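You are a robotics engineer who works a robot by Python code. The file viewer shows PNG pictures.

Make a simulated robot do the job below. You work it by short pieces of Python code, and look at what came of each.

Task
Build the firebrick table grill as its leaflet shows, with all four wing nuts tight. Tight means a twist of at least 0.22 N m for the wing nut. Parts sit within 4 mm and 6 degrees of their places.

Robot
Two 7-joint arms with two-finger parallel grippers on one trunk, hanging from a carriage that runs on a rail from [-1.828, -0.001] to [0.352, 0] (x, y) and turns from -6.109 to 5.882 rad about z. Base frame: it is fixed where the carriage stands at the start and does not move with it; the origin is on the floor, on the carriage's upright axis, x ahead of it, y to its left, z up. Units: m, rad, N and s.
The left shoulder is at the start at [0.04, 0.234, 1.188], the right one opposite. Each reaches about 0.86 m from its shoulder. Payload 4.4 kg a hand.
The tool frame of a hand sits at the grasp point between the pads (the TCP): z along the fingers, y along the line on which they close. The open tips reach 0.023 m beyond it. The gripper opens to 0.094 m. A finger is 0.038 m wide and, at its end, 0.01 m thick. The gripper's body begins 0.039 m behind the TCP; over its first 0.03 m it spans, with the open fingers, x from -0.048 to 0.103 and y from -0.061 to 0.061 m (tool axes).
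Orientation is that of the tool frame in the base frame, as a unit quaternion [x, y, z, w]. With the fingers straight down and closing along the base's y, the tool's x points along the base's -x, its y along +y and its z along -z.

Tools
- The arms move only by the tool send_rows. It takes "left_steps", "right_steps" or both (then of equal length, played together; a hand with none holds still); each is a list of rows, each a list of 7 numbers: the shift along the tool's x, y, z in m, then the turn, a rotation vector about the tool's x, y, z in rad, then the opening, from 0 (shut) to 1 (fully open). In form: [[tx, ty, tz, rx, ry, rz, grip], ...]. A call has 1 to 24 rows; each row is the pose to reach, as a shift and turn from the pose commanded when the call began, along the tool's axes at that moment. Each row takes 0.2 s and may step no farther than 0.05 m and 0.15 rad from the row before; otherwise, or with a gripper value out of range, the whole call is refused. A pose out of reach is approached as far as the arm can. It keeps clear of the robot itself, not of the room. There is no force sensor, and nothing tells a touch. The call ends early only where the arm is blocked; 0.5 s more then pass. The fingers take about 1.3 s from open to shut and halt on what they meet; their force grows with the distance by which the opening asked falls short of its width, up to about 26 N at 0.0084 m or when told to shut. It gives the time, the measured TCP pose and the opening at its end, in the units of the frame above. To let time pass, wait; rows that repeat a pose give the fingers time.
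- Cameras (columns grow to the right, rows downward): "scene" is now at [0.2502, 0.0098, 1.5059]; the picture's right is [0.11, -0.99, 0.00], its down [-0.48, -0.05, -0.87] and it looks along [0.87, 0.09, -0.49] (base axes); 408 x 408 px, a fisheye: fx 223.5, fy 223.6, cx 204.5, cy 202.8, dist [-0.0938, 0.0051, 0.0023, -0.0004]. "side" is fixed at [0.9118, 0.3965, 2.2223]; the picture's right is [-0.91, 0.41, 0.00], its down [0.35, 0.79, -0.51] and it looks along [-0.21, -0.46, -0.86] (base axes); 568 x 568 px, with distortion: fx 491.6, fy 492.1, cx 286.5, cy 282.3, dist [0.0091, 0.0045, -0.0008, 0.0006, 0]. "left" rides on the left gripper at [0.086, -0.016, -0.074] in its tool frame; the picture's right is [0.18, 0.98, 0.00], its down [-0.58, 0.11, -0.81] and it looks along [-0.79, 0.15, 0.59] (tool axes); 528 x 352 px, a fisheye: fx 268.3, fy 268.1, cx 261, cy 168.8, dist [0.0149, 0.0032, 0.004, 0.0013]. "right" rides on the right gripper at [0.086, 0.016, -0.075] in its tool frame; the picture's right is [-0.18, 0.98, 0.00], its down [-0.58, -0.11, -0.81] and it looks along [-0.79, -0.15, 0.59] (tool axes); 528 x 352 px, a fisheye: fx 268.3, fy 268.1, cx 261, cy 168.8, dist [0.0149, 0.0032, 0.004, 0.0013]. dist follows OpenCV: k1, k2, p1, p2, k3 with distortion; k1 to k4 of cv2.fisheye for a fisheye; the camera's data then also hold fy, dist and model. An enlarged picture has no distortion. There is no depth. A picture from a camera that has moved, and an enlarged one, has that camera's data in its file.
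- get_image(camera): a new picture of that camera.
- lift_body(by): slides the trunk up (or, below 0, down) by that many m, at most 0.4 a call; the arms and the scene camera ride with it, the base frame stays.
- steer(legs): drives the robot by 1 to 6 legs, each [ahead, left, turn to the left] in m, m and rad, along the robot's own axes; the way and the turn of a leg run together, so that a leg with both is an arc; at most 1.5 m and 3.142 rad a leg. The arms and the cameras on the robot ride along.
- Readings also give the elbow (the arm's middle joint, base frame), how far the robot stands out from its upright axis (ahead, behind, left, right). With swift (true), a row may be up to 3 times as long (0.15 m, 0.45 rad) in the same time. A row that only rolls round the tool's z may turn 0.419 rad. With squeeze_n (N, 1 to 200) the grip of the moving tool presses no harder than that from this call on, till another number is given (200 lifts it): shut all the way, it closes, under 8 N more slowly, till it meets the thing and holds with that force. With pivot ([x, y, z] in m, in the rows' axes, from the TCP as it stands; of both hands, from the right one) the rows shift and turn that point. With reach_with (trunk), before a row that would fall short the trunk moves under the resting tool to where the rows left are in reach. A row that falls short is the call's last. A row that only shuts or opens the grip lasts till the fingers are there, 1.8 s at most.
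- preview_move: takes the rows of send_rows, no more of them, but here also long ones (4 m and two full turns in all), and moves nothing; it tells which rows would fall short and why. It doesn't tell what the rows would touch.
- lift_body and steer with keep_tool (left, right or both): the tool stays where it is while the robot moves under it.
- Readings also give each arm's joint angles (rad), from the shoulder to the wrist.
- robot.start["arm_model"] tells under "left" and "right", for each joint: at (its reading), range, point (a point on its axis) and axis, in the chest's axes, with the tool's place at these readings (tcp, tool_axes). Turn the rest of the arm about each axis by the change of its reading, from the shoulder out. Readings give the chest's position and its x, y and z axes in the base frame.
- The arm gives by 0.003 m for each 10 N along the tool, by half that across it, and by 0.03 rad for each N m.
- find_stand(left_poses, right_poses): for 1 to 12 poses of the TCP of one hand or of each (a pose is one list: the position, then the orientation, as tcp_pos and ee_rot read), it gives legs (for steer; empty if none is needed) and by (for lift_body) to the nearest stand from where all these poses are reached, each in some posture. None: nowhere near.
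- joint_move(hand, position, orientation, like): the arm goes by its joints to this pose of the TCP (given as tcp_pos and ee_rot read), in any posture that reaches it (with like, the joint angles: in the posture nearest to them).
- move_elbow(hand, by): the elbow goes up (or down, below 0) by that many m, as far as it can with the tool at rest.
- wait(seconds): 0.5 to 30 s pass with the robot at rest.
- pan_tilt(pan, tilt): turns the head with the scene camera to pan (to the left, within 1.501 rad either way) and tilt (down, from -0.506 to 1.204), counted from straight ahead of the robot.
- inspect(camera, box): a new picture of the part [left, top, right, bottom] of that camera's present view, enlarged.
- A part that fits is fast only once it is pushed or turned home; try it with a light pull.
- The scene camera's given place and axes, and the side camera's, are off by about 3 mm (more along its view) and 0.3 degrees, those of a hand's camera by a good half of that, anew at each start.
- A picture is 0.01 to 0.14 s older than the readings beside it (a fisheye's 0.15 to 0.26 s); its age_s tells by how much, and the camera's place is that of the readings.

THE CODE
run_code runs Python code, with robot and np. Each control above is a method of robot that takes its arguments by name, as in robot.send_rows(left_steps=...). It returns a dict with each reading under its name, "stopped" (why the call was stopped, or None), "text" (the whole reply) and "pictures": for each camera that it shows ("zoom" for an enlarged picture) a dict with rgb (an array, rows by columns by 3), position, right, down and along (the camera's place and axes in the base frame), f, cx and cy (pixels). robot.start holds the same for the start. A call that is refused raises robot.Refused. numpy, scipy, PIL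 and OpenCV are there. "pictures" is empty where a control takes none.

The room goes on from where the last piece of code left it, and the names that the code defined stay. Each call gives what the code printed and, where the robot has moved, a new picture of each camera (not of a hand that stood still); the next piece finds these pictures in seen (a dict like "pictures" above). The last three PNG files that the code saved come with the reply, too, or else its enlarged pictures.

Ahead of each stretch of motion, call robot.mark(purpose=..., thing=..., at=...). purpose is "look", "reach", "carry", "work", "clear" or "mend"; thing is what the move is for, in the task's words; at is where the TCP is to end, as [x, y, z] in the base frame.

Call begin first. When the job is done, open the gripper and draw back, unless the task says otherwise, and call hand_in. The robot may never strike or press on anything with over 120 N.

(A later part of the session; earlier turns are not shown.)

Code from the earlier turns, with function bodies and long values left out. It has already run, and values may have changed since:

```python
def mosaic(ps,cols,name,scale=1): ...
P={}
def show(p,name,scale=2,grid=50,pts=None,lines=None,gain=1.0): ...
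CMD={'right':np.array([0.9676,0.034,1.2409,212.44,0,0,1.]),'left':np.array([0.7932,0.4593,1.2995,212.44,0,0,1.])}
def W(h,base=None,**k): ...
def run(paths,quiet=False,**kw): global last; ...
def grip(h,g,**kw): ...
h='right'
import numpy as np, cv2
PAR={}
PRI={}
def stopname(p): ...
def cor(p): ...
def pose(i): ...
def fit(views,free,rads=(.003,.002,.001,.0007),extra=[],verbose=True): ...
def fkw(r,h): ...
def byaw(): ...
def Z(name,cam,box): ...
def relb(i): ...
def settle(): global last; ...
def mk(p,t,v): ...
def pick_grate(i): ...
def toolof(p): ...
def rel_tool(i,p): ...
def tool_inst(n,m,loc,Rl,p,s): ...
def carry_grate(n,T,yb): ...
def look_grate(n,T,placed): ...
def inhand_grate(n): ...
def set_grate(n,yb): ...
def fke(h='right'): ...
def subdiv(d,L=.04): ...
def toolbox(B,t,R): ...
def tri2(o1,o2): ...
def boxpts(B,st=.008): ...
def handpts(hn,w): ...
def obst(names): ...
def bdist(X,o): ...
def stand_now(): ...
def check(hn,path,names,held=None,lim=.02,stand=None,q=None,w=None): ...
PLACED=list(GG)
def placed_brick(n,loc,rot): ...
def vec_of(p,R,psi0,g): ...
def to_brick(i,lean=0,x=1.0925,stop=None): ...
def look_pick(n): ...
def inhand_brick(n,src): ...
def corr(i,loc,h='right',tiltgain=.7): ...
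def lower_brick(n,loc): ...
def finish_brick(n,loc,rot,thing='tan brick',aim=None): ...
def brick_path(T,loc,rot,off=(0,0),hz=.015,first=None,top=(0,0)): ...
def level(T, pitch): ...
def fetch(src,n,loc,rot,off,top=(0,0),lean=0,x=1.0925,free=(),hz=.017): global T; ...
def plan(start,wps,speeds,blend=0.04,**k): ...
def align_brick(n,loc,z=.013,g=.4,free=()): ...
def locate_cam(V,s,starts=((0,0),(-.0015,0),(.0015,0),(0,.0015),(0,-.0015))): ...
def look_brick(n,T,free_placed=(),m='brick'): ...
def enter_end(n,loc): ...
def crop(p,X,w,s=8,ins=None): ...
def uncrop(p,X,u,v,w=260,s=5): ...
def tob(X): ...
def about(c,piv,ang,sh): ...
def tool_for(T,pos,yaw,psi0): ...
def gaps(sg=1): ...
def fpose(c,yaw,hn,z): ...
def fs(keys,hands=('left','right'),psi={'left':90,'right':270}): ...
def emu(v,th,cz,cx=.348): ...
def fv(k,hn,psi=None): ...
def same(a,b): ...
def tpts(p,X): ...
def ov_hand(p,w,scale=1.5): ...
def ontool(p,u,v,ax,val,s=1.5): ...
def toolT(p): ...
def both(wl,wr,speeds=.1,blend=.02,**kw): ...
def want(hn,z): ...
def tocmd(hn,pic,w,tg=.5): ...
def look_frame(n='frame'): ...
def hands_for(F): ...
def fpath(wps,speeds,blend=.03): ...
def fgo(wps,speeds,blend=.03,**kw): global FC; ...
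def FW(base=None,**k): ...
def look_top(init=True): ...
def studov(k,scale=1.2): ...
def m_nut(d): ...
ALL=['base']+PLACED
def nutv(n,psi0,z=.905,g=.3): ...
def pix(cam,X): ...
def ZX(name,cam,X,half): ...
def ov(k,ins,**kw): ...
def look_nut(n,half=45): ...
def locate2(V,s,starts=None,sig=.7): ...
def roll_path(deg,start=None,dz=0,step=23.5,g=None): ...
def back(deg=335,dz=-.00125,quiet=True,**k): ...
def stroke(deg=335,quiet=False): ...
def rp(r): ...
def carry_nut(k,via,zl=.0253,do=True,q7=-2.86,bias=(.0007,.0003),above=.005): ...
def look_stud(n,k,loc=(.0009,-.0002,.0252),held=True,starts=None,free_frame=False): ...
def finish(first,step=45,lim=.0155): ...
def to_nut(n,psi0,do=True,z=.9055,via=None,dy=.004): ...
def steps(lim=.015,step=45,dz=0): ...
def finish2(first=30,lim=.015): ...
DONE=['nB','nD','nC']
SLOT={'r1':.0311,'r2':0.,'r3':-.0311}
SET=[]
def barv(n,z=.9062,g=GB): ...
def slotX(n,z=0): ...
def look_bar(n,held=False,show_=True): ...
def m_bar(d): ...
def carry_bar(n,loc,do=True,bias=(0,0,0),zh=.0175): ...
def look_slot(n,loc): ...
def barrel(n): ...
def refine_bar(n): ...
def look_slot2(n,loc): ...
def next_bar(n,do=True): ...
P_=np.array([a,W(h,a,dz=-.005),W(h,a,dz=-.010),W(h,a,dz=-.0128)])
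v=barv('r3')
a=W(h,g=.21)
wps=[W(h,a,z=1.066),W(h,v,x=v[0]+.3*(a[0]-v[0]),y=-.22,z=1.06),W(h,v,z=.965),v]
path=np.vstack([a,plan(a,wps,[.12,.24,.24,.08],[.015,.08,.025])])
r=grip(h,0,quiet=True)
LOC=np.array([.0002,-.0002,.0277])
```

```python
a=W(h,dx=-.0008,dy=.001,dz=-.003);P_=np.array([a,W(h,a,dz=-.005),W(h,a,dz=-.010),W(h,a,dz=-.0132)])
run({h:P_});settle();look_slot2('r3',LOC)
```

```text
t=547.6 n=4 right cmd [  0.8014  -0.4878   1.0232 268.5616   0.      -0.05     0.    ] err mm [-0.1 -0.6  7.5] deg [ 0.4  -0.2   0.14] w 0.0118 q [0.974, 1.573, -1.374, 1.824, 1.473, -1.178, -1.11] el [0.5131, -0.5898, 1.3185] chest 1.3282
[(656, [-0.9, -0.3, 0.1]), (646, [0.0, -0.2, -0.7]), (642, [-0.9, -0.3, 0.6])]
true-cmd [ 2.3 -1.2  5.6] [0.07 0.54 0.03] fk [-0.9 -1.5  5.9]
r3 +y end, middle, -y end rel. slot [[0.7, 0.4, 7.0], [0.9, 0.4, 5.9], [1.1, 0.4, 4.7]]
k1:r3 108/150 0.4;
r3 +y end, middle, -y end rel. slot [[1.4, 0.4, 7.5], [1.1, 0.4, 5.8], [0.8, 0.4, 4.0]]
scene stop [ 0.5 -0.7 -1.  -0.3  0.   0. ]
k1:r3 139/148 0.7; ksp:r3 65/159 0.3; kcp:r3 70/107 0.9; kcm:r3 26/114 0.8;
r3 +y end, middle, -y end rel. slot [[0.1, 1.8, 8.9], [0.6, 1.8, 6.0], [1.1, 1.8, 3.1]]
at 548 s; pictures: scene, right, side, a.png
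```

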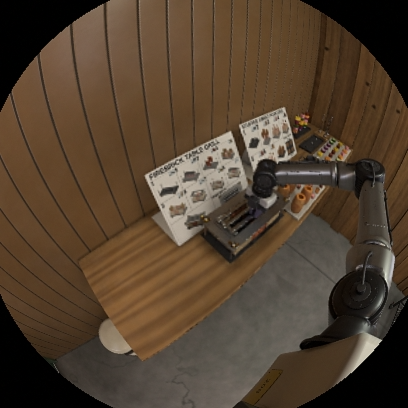

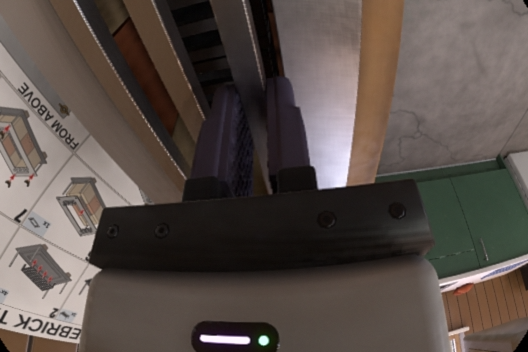

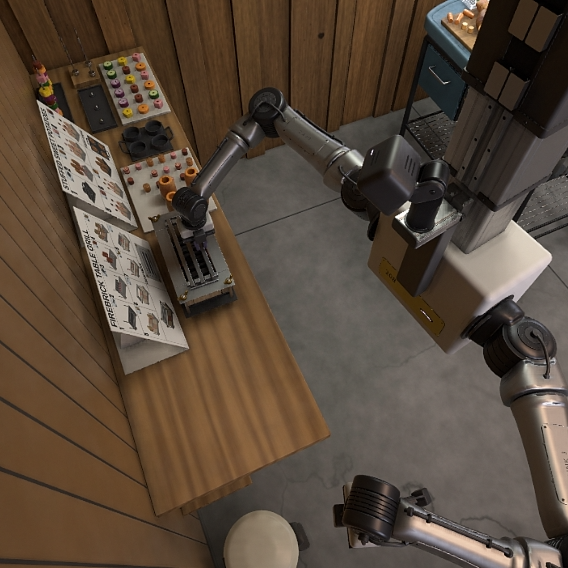

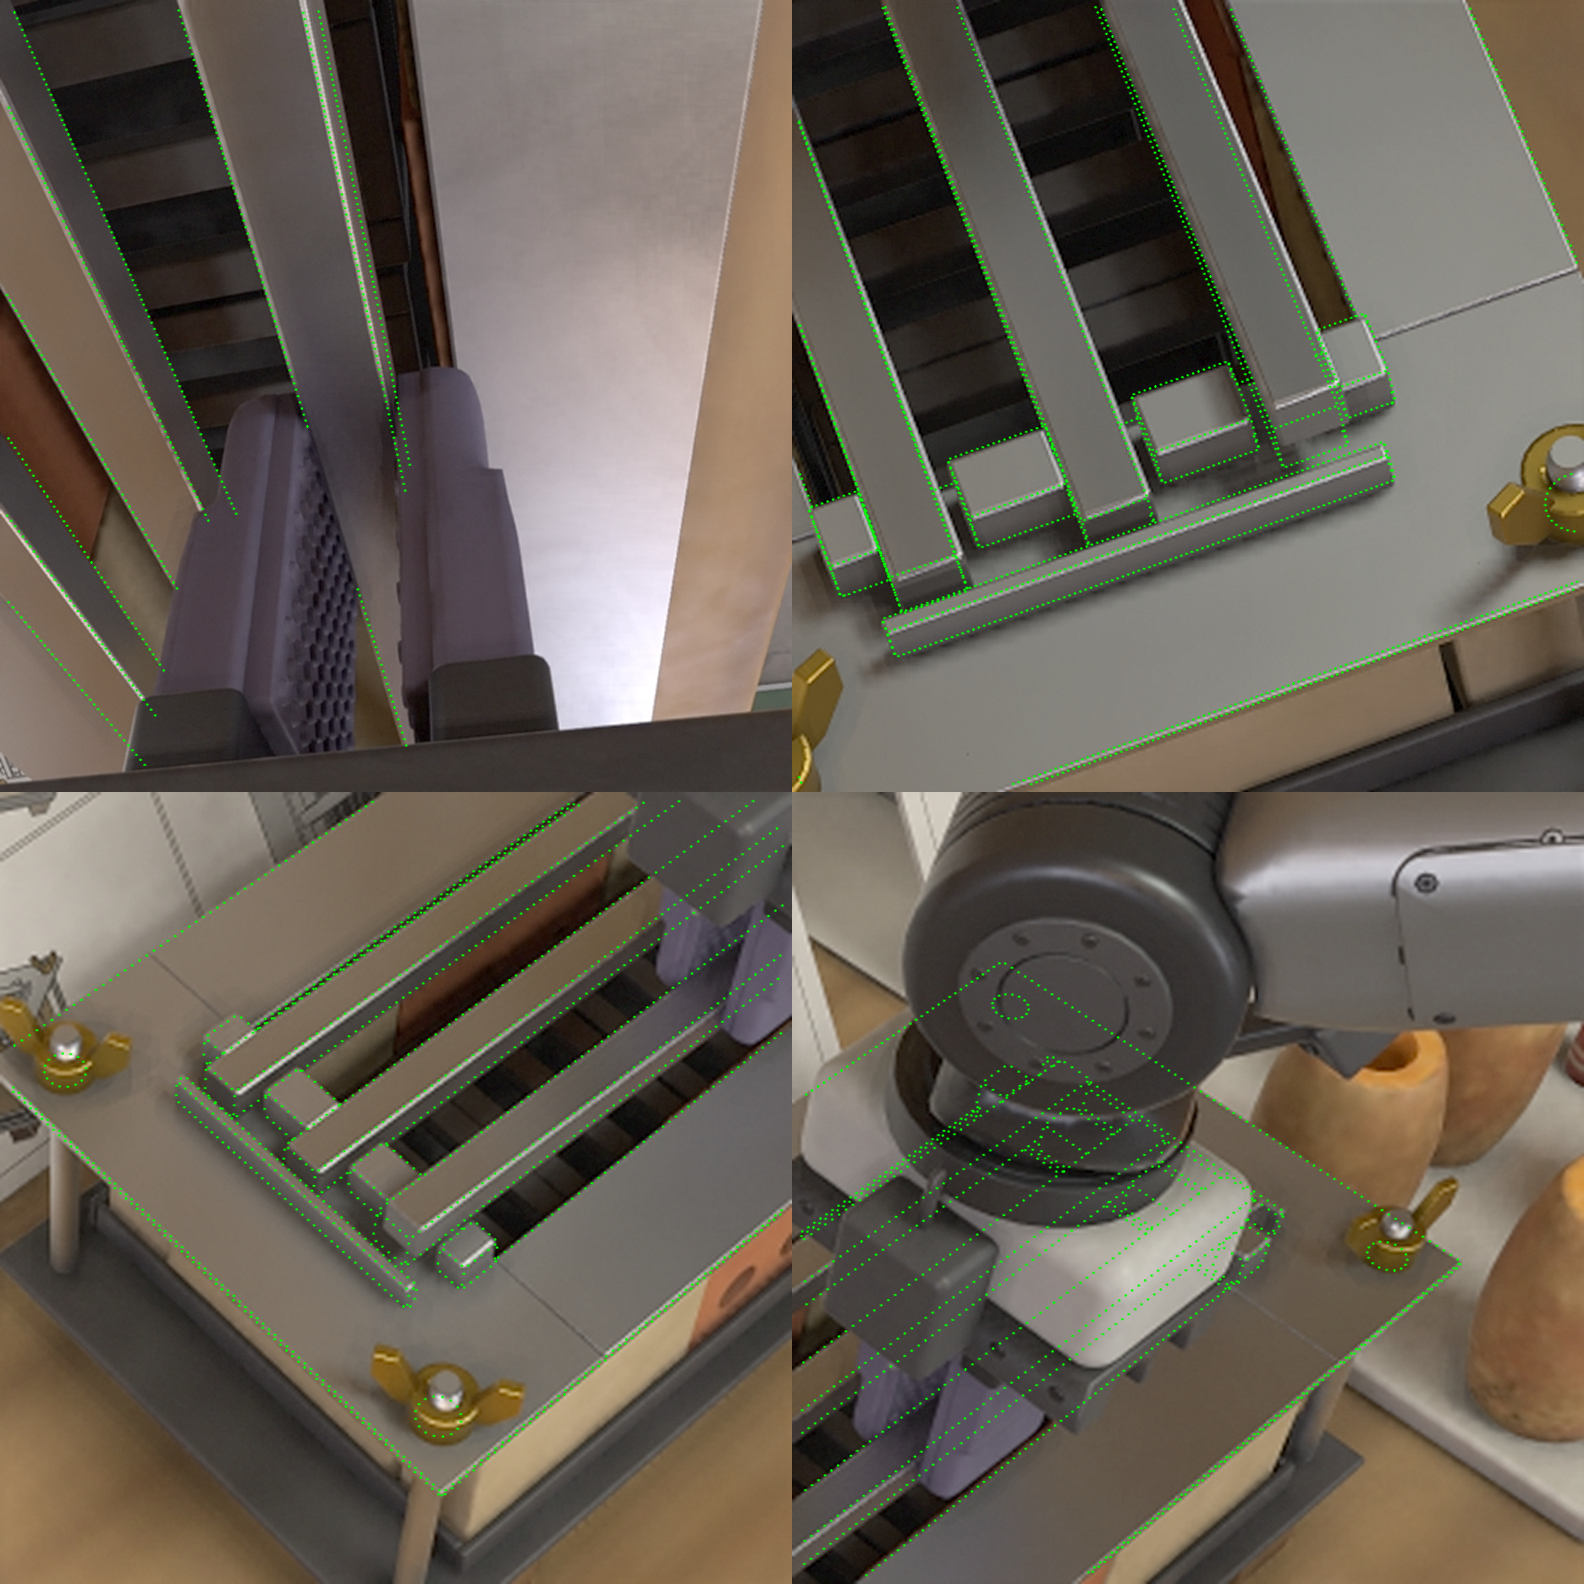

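```python
n='r3';t,R=pose('FR')
Xe=t+R@np.array([SLOT[n],.12,.012]);ZX('z1','side',Xe,10);ZX('z2','scene',Xe,9)
PAR['p_r3'][0]-=.0008;PAR['p_r3'][1]-=.001;PAR['p_r3'][3]+=.007;PAR['p_r3'][4]=.04
PRI['p_r3']=(PAR['p_r3'].copy(),np.array([.002,.002,.001,.01,.02,.01]))
fit([(P[j],[n],['FR']) for j in ['k1','ksp','kcp','z1','z2']],['p_'+n],rads=(.002,.0013,.0008));barrel(n);print(np.degrees(PAR['p_r3'][3:]))
mosaic([ov('z1',[n,'FR']),ov('z2',[n,'FR']),show(P['z1'],None,792/P['z1']['rgb'].shape[0],gain=1.5),show(P['z2'],None,792/P['z2']['rgb'].shape[0],gain=1.5)],2,'a.png')
```

```text
k1:r3 141/148 0.7; ksp:r3 136/153 0.6; kcp:r3 79/104 1.1; z1:r3 157/167 0.5; z2:r3 75/110 1.0;
r3 +y end, middle, -y end rel. slot [[-0.9, -1.0, 10.1], [-0.0, -1.0, 7.2], [0.8, -0.9, 4.2]]
[-1.0296  1.4483  0.1314]
at 548 s; pictures: a.png
```

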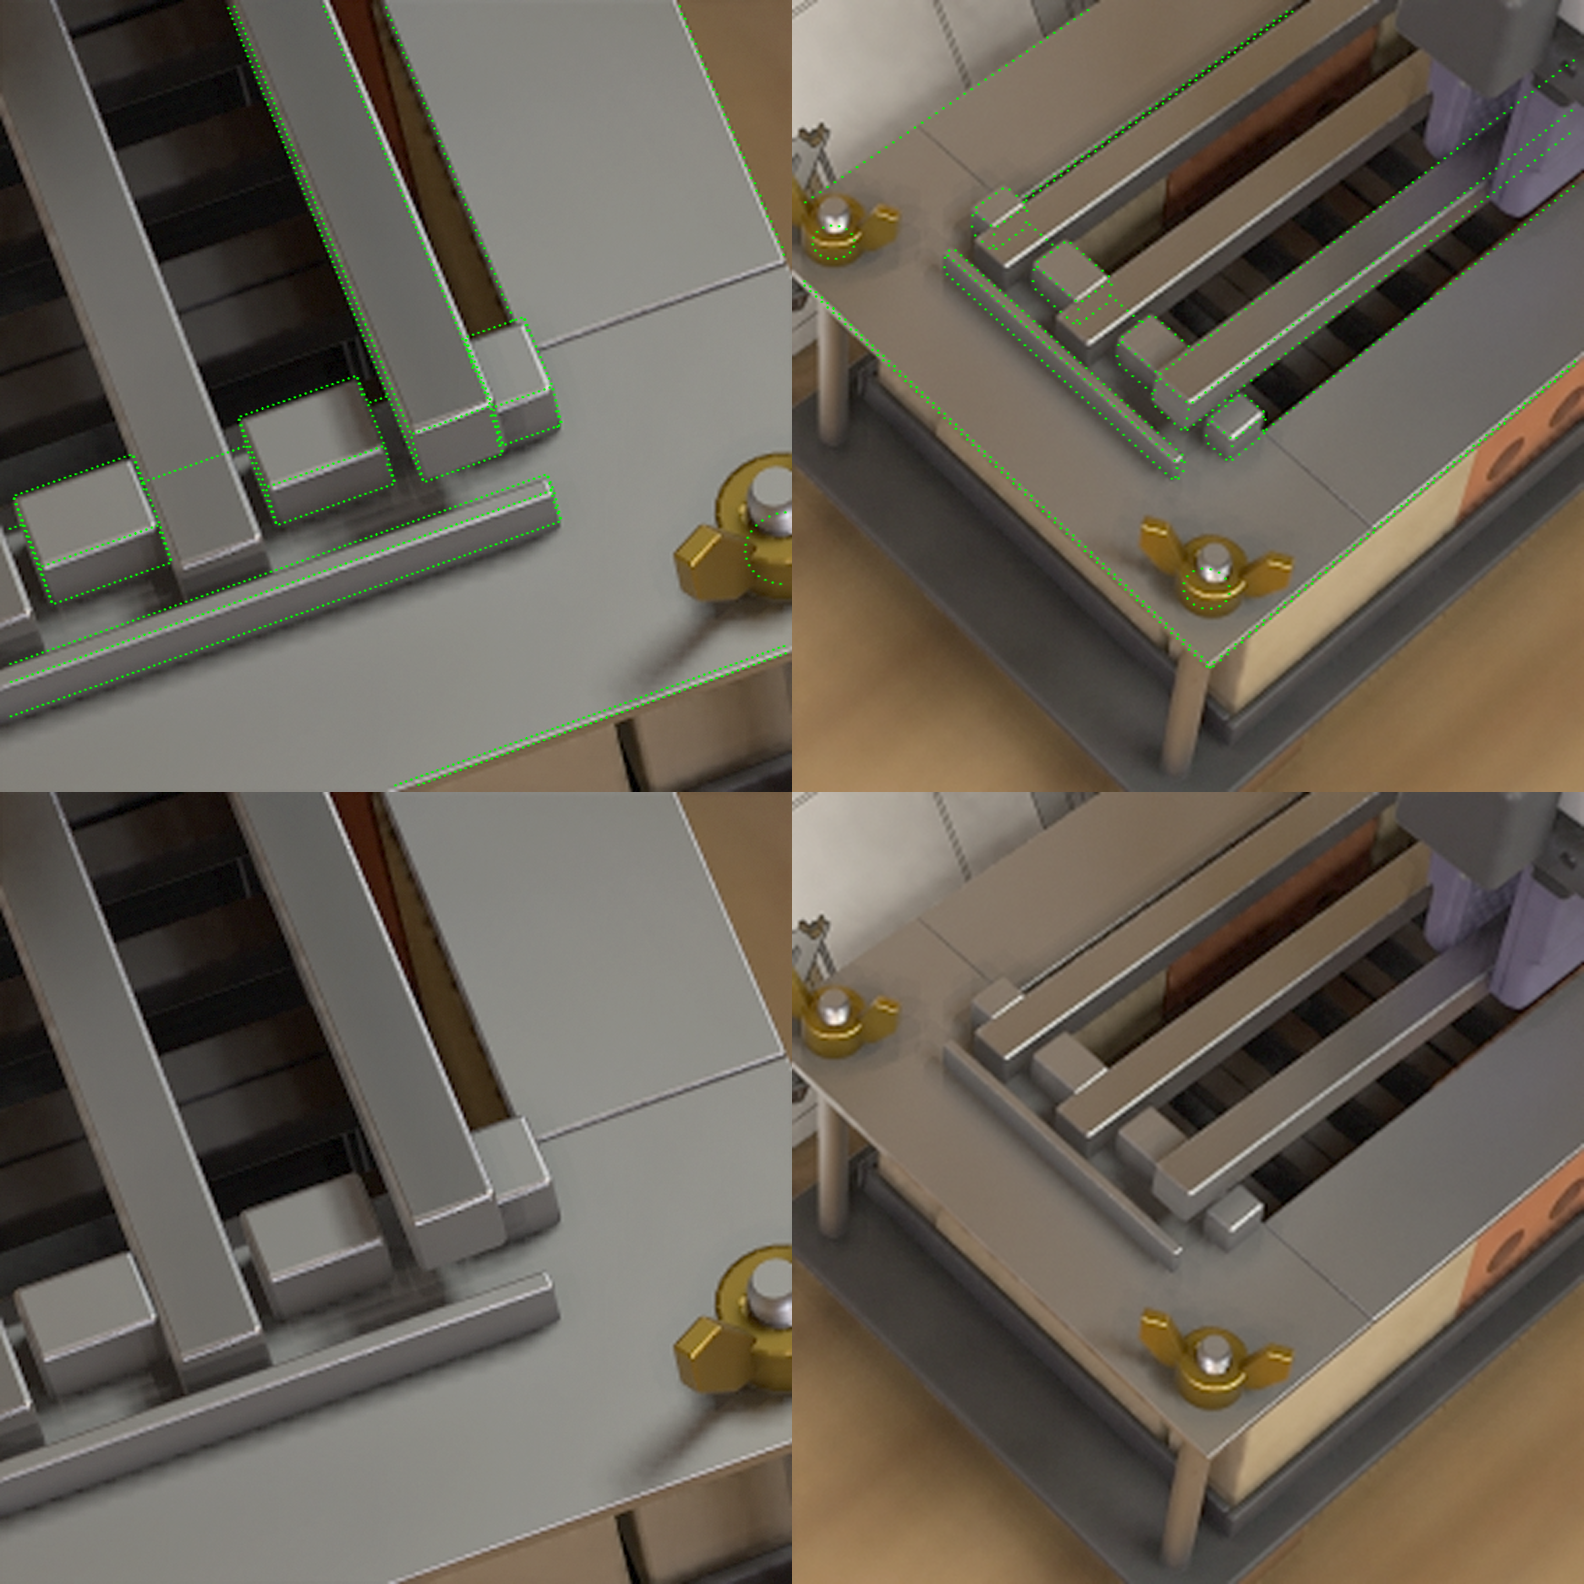

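```python
c0=CMD[h].copy();mk('mend','grill bar',W(h,dx=.0008))
a=W(h,dz=.005,dx=.0004,dpsi=-.25);b=W(h,c0,dz=.005,dx=.0008,dy=.0004,dpsi=-.55)
run({h:np.array([a,b,W(h,b,dz=-.0025),W(h,b,dz=-.005)])});settle();look_slot2('r3',LOC)
```

```text
t=549.2 n=4 right cmd [  0.8022  -0.4874   1.0232 268.0116   0.      -0.05     0.    ] err mm [-1.6  0.4  2.6] deg [-0.73  0.14  0.04] w 0.0118 q [0.969, 1.559, -1.374, 1.82, 1.447, -1.189, -1.084] el [0.5194, -0.5862, 1.3156] chest 1.3294
[(672, [-0.2, -0.3, 0.8]), (653, [-1.1, -0.7, 1.4]), (645, [-1.1, -0.8, 1.4])]
true-cmd [ 0.8 -0.6  1.6] [ 0.27 -0.62  0.4 ] fk [ 1.3 -0.4  2.5]
r3 +y end, middle, -y end rel. slot [[0.7, 0.8, 0.7], [0.1, 0.8, 2.0], [-0.5, 0.8, 3.2]]
k1:r3 117/149 0.3;
r3 +y end, middle, -y end rel. slot [[0.9, 0.8, 0.9], [0.2, 0.8, 1.9], [-0.5, 0.8, 3.0]]
scene stop [ 0.5 -0.7 -0.7 -0.4  0.   0.1]
k1:r3 141/149 0.4; ksp:r3 148/152 1.3; kcp:r3 78/99 0.4; kcm:r3 45/114 1.0;
r3 +y end, middle, -y end rel. slot [[0.9, 0.7, 1.1], [0.1, 0.7, 1.7], [-0.7, 0.7, 2.3]]
at 550 s; pictures: scene, right, side, a.png
```

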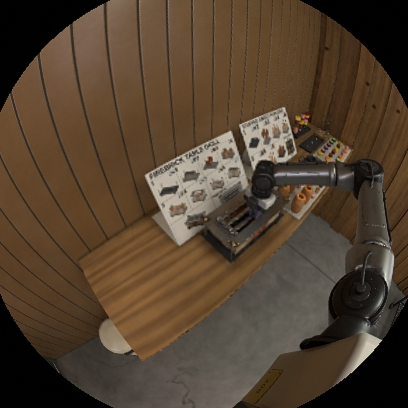

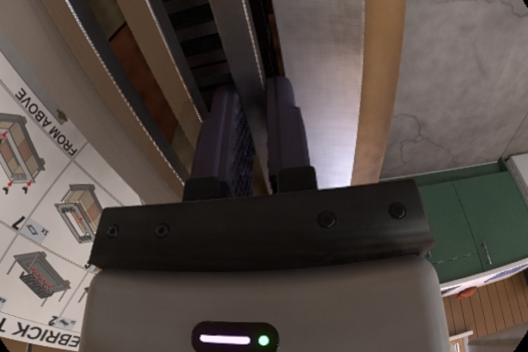

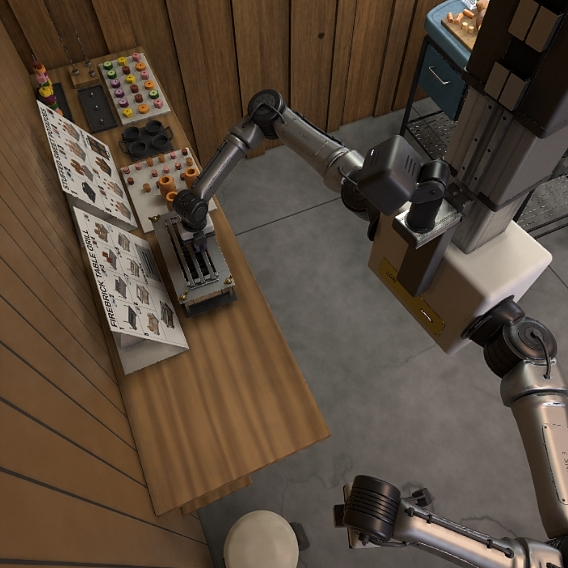

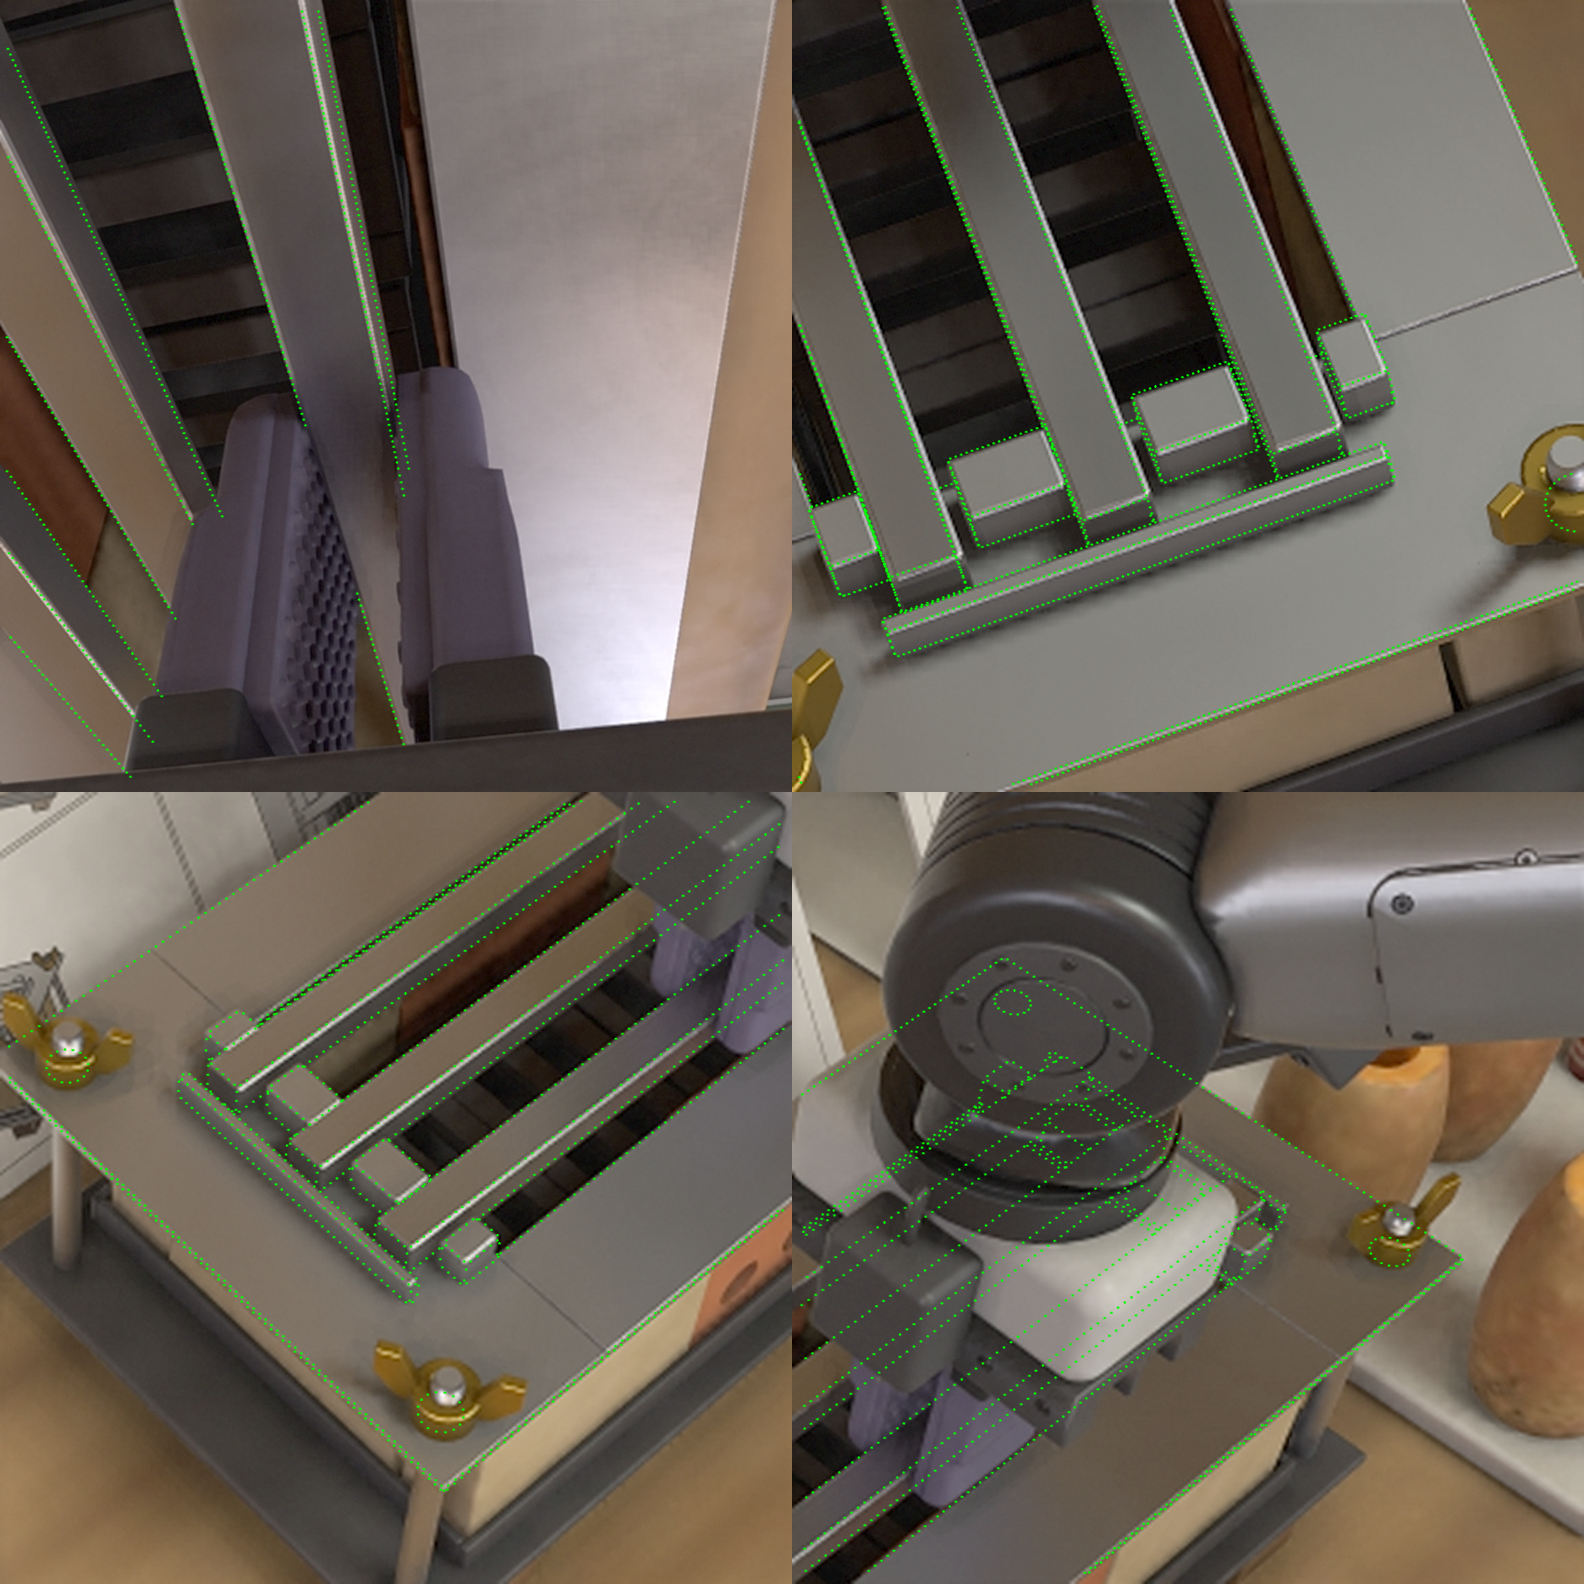

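```python
SET.append('r3')
a=W(h,g=.21)
wps=[W(h,a,z=1.07),W(h,a,x=.64,y=-.48,z=1.14,psi=250,g=.8)]
path=np.vstack([a,plan(a,wps,[.12,.2],[.02])])
q=check(h,path,ALL+DONE+SET,lim=.03);print(np.round(path,3))
mk('clear','grill bar',wps[-1]);run({h:path});settle()
```

```text
ikerr 0.000 q [ 1.05  2.09 -1.36  2.34  1.58 -1.22 -0.78] n 9 ['fing-B7 9@0', 'fing-B3 30@0', 'fing-FR 4@0', 'fing-r2 8@0', 'fing-r3 3@0']
[[  0.802  -0.487   1.023 268.012   0.     -0.05    0.21 ]
 [  0.802  -0.487   1.032 268.012   0.     -0.05    0.21 ]
 [  0.802  -0.487   1.055 267.975   0.     -0.05    0.211]
 [  0.782  -0.486   1.079 265.729   0.     -0.05    0.285]
 [  0.745  -0.485   1.095 261.677   0.     -0.05    0.417]
 [  0.709  -0.483   1.11  257.626   0.     -0.05    0.55 ]
 [  0.673  -0.481   1.126 253.626   0.     -0.05    0.681]
 [  0.648  -0.48    1.136 250.911   0.     -0.05    0.77 ]
 [  0.64   -0.48    1.14  250.      0.     -0.05    0.8  ]]
t=552.4 n=9 right cmd [  0.64  -0.48   1.14 250.     0.    -0.05   0.8 ] err mm [-2.6  3.3 -1.7] deg [ 0.07 -0.04 -0.04] w 0.0751 q [1.145, 2.079, -1.424, 2.347, 1.555, -1.264, -0.764] el [0.3425, -0.5816, 1.4004] chest 1.3291
at 553 s; pictures: scene, right, side
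```

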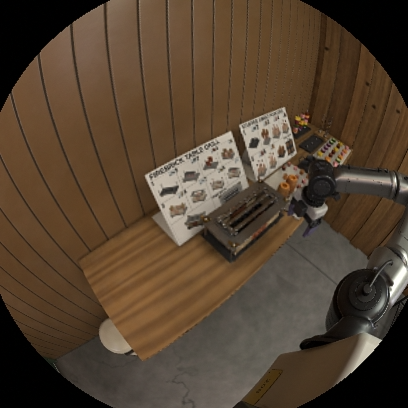

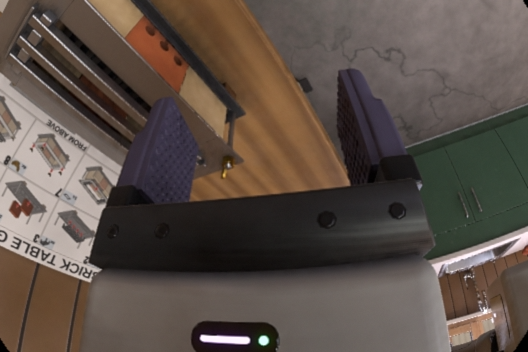

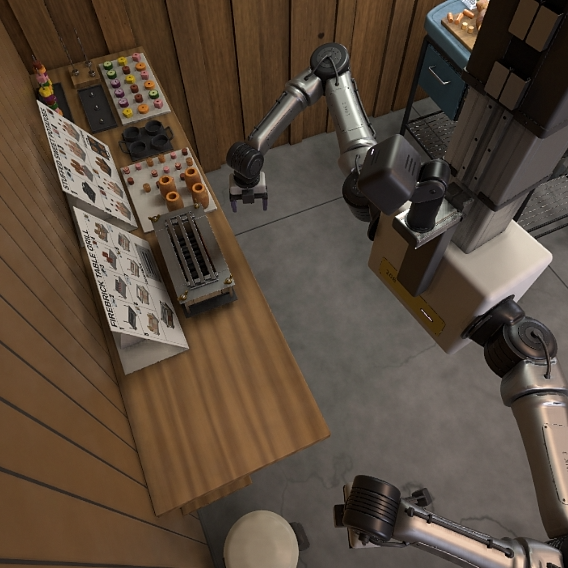

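```python
t,R=pose('FR')
ZX('f1','side',t+R@[0,.11,0],35);ZX('f2','side',t+R@[0,-.11,0],32);ZX('f3','scene',t+R@[0,.09,-.03],24);ZX('f4','scene',t+R@[0,-.09,-.03],24)
Z('f5','right',[0,0,260,200])
s2=stopname(P['f3']);cor(P['f3']);PRI[s2]=(np.zeros(6),np.array([.0015]*3+[.002]*3))
fit([(P[j],['FR','base'],SET+DONE) for j in ['f3','f4']],[s2],rads=(.003,.002,.001),verbose=False)
s=stopname(P['f5']);cor(P['f5']);PRI[s]=(np.zeros(6),np.array([.002]*3+[.003]*3))
fit([(P['f5'],ALL+SET,DONE)],[s],rads=(.004,.003,.002,.001),verbose=False)
for n in SET: PRI['p_'+n]=(PAR['p_'+n].copy(),np.array([.002,.002,.002,.01,.02,.01]))
fit([(P[j],SET,['FR']) for j in ['f1','f2','f3','f4','f5']],['p_'+n for n in SET],rads=(.002,.0013,.0008))
for n in SET: barrel(n)
mosaic([ov(j,ALL+SET) for j in ['f1','f2','f3','f4']],2,'a.png')
mosaic([show(P[j],None,792/P[j]['rgb'].shape[0],gain=1.5) for j in ['f1','f2','f3','f4']],2,'b.png')
mosaic([ov('f5',ALL+SET),show(P['f5'],None,792/P['f5']['rgb'].shape[0],gain=1.5)],2,'c.png')
```

```text
f1:r1 183/191 0.8; f1:r2 130/133 0.5; f1:r3 121/122 0.8; f2:r1 147/174 0.6; f2:r2 143/143 0.4; f2:r3 152/155 0.5; f3:r1 96/100 0.5; f3:r2 108/117 0.3; f3:r3 97/99 0.3; f4:r1 94/104 0.7; f4:r2 109/124 0.4; f4:r3 144/147 0.5; f5:r1 98/124 0.9; f5:r2 116/127 0.9; f5:r3 122/134 0.6;
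r1 +y end, middle, -y end rel. slot [[2.0, -0.9, -0.2], [1.2, -0.9, 0.6], [0.4, -0.9, 1.3]]
r2 +y end, middle, -y end rel. slot [[2.0, 0.1, -0.4], [1.6, 0.1, 0.2], [1.2, 0.1, 0.8]]
r3 +y end, middle, -y end rel. slot [[0.8, 0.2, -0.9], [0.1, 0.2, -0.2], [-0.6, 0.2, 0.5]]
at 553 s; pictures: a.png, b.png, c.png
```

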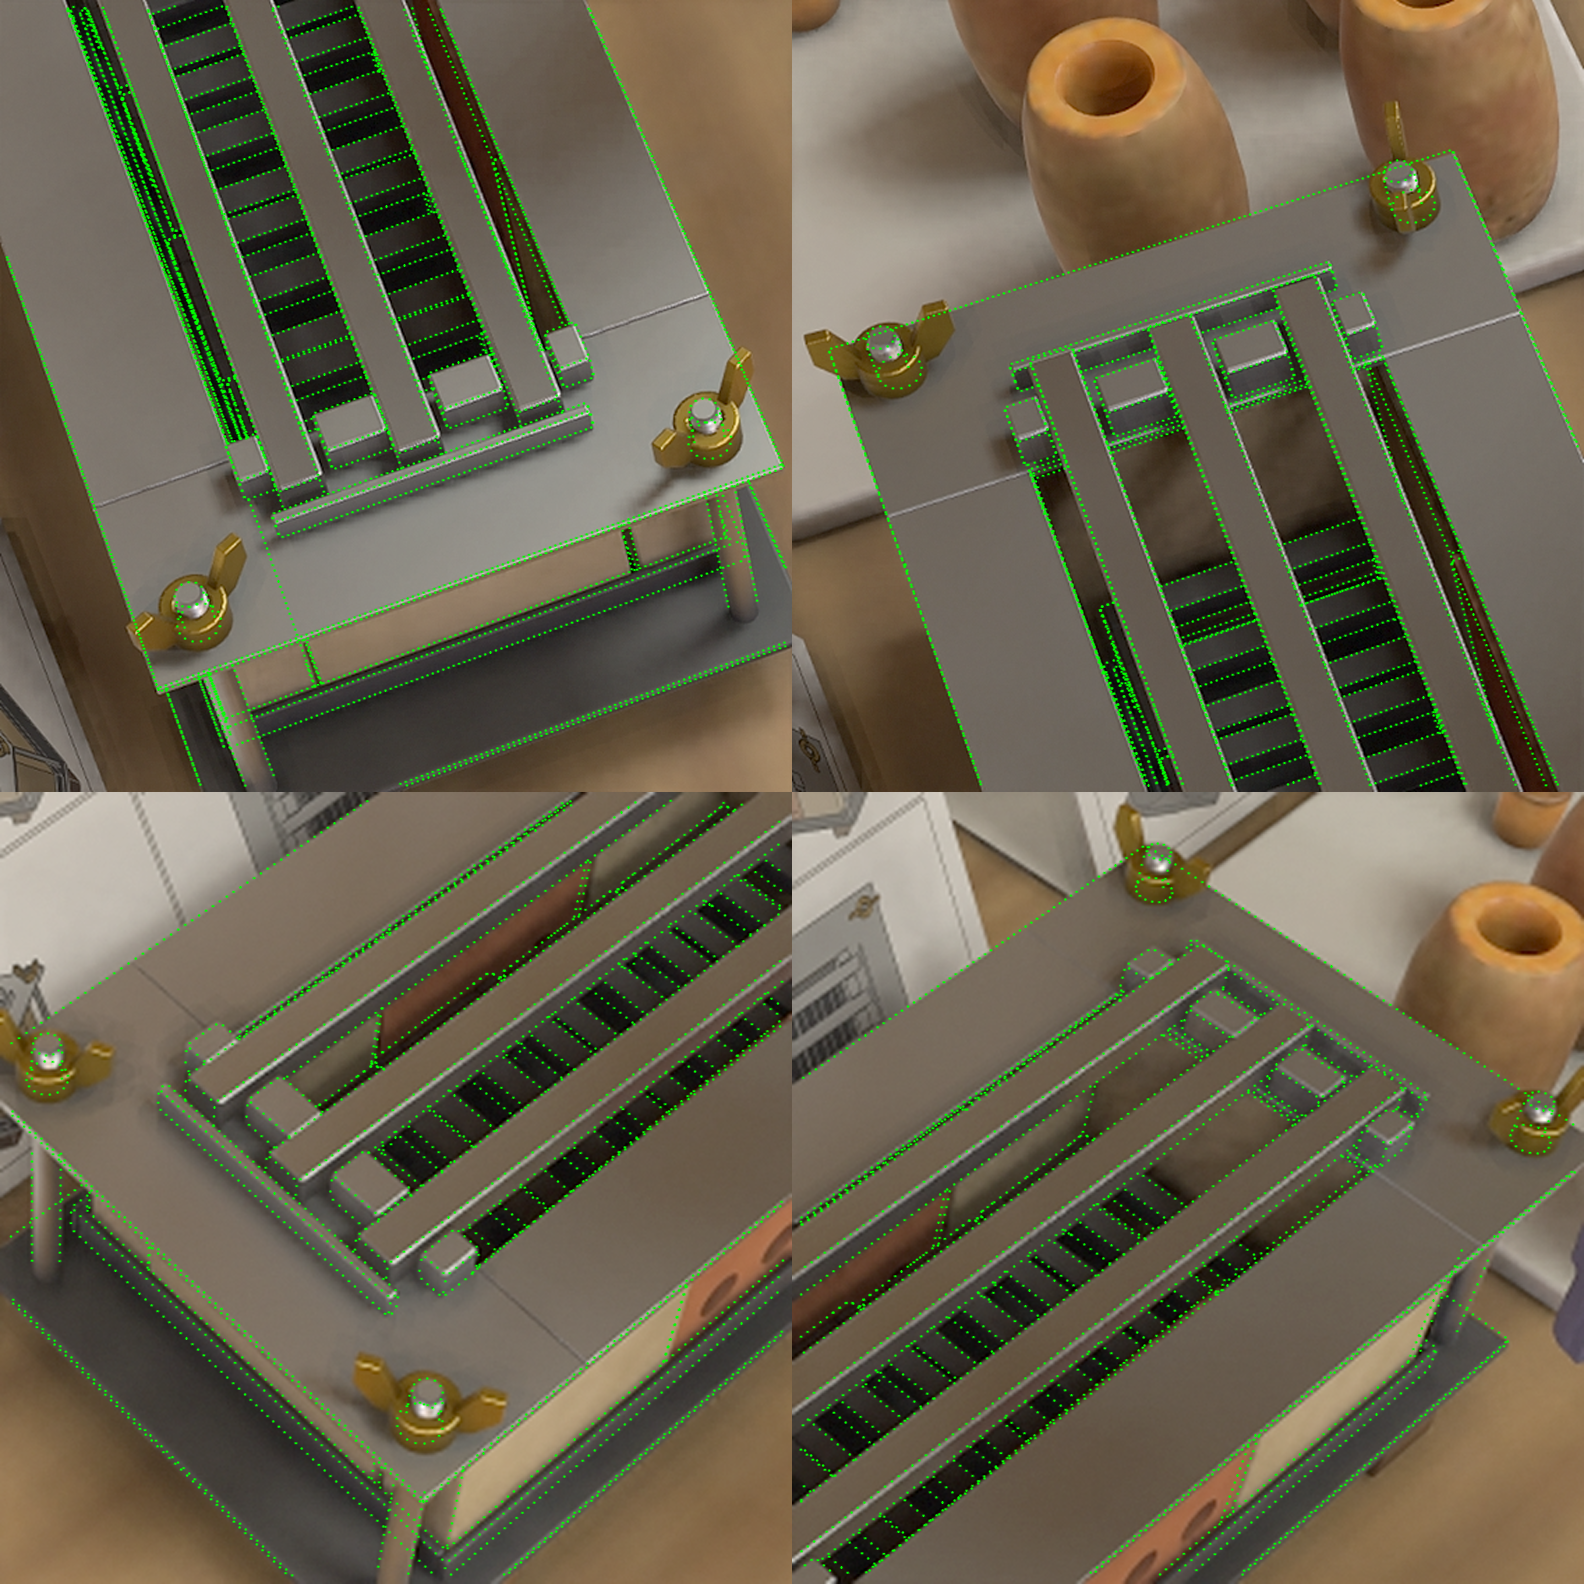

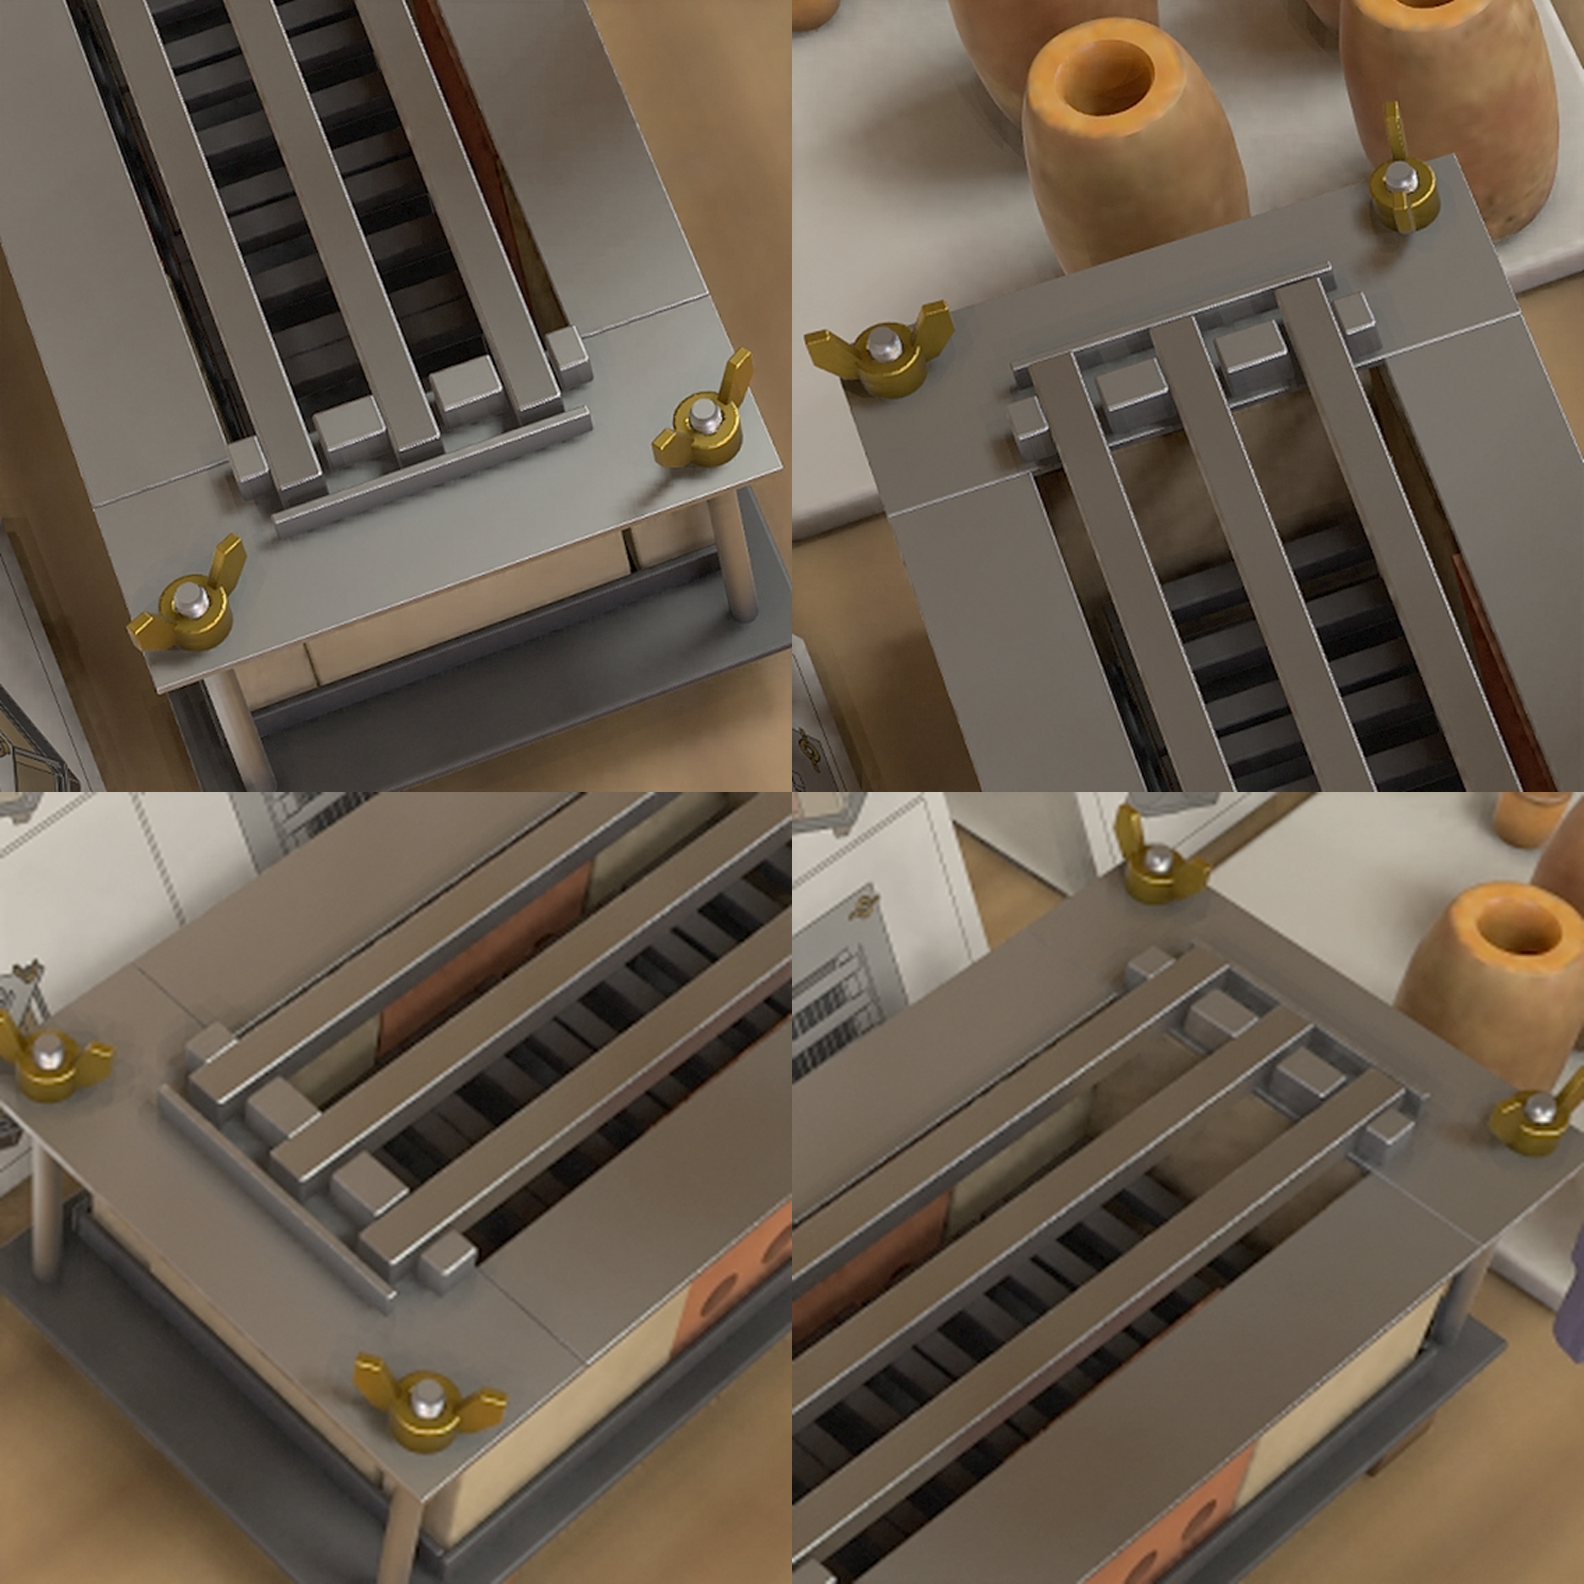

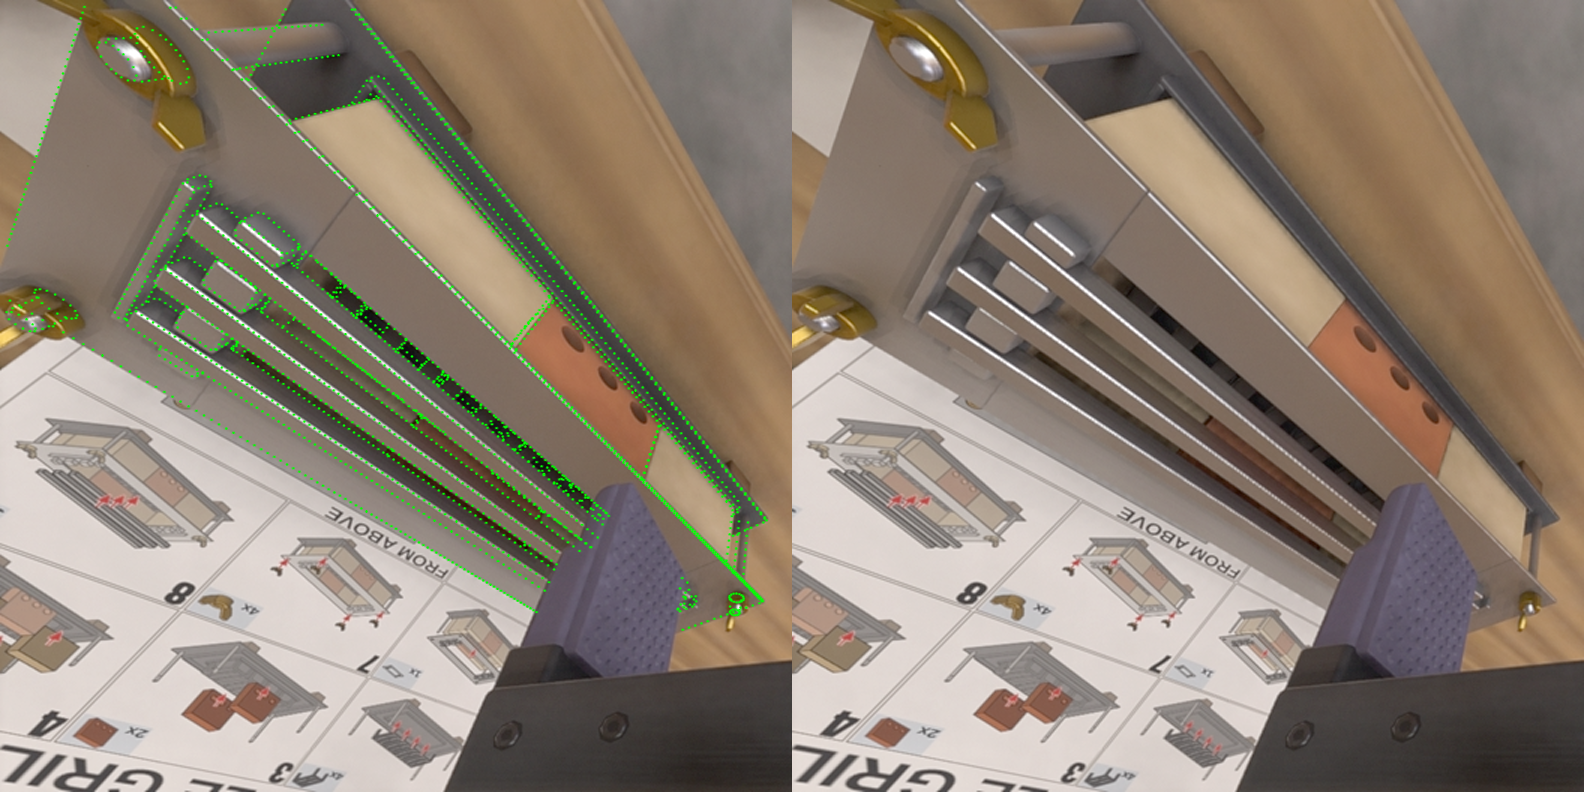

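```python
for n in PLACED:
    t,R=pose(n);print(n,tob(t),np.round((np.degrees(PAR['p_'+n][3])-byaw()+45)%90-45,1),np.round(np.degrees(PAR['p_'+n][4:6]),1))
print(np.round(PAR['p_base'],4))
now=robot.get_image(camera='side')['pictures']['side']['rgb'];st0=robot.start['pictures']['side']['rgb']
from PIL import Image
im=np.hstack([st0[20:540,10:340],now[20:540,10:340]])
Image.fromarray(im.astype(np.uint8)).resize((im.shape[1]*2,im.shape[0]*2),Image.LANCZOS).save('a.png')
```

```text
G1 [  0.4 -77.1  -0. ] 0.7 [-0. -0.]
G2 [  0.  -24.8   0.2] 0.2 [ 0. -0.]
G3 [ 2.3 26.2  0.4] 0.3 [ 0. -0.]
G4 [ 0.7 76.2  0.6] 0.2 [-0. -0.]
B5 [58.5  0.9  0.3] 0.5 [ 0. -0.]
B7 [-56.7   1.1   0.3] 0.4 [-0. -0.]
B6 [ 58.5 -87.6   0.3] 0.7 [0. 0.]
B8 [58.6 88.7  0.4] 0.3 [0. 0.]
B4 [-56.8 -88.9   0.2] 0.6 [-0.   0.2]
B3 [-57.5  89.    0.3] 0.6 [0.1 0.1]
B2 [   0.7 -121.2    0.3] 0.7 [-0.  0.]
B1 [  0.4 121.3   0.3] 0.2 [0. 0.]
FR [-0.8  0.2 88.8] -0.3 [-0.   0.3]
[ 0.8347 -0.4903  0.0248 -0.0192  0.      0.    ]
at 553 s; pictures: a.png
```

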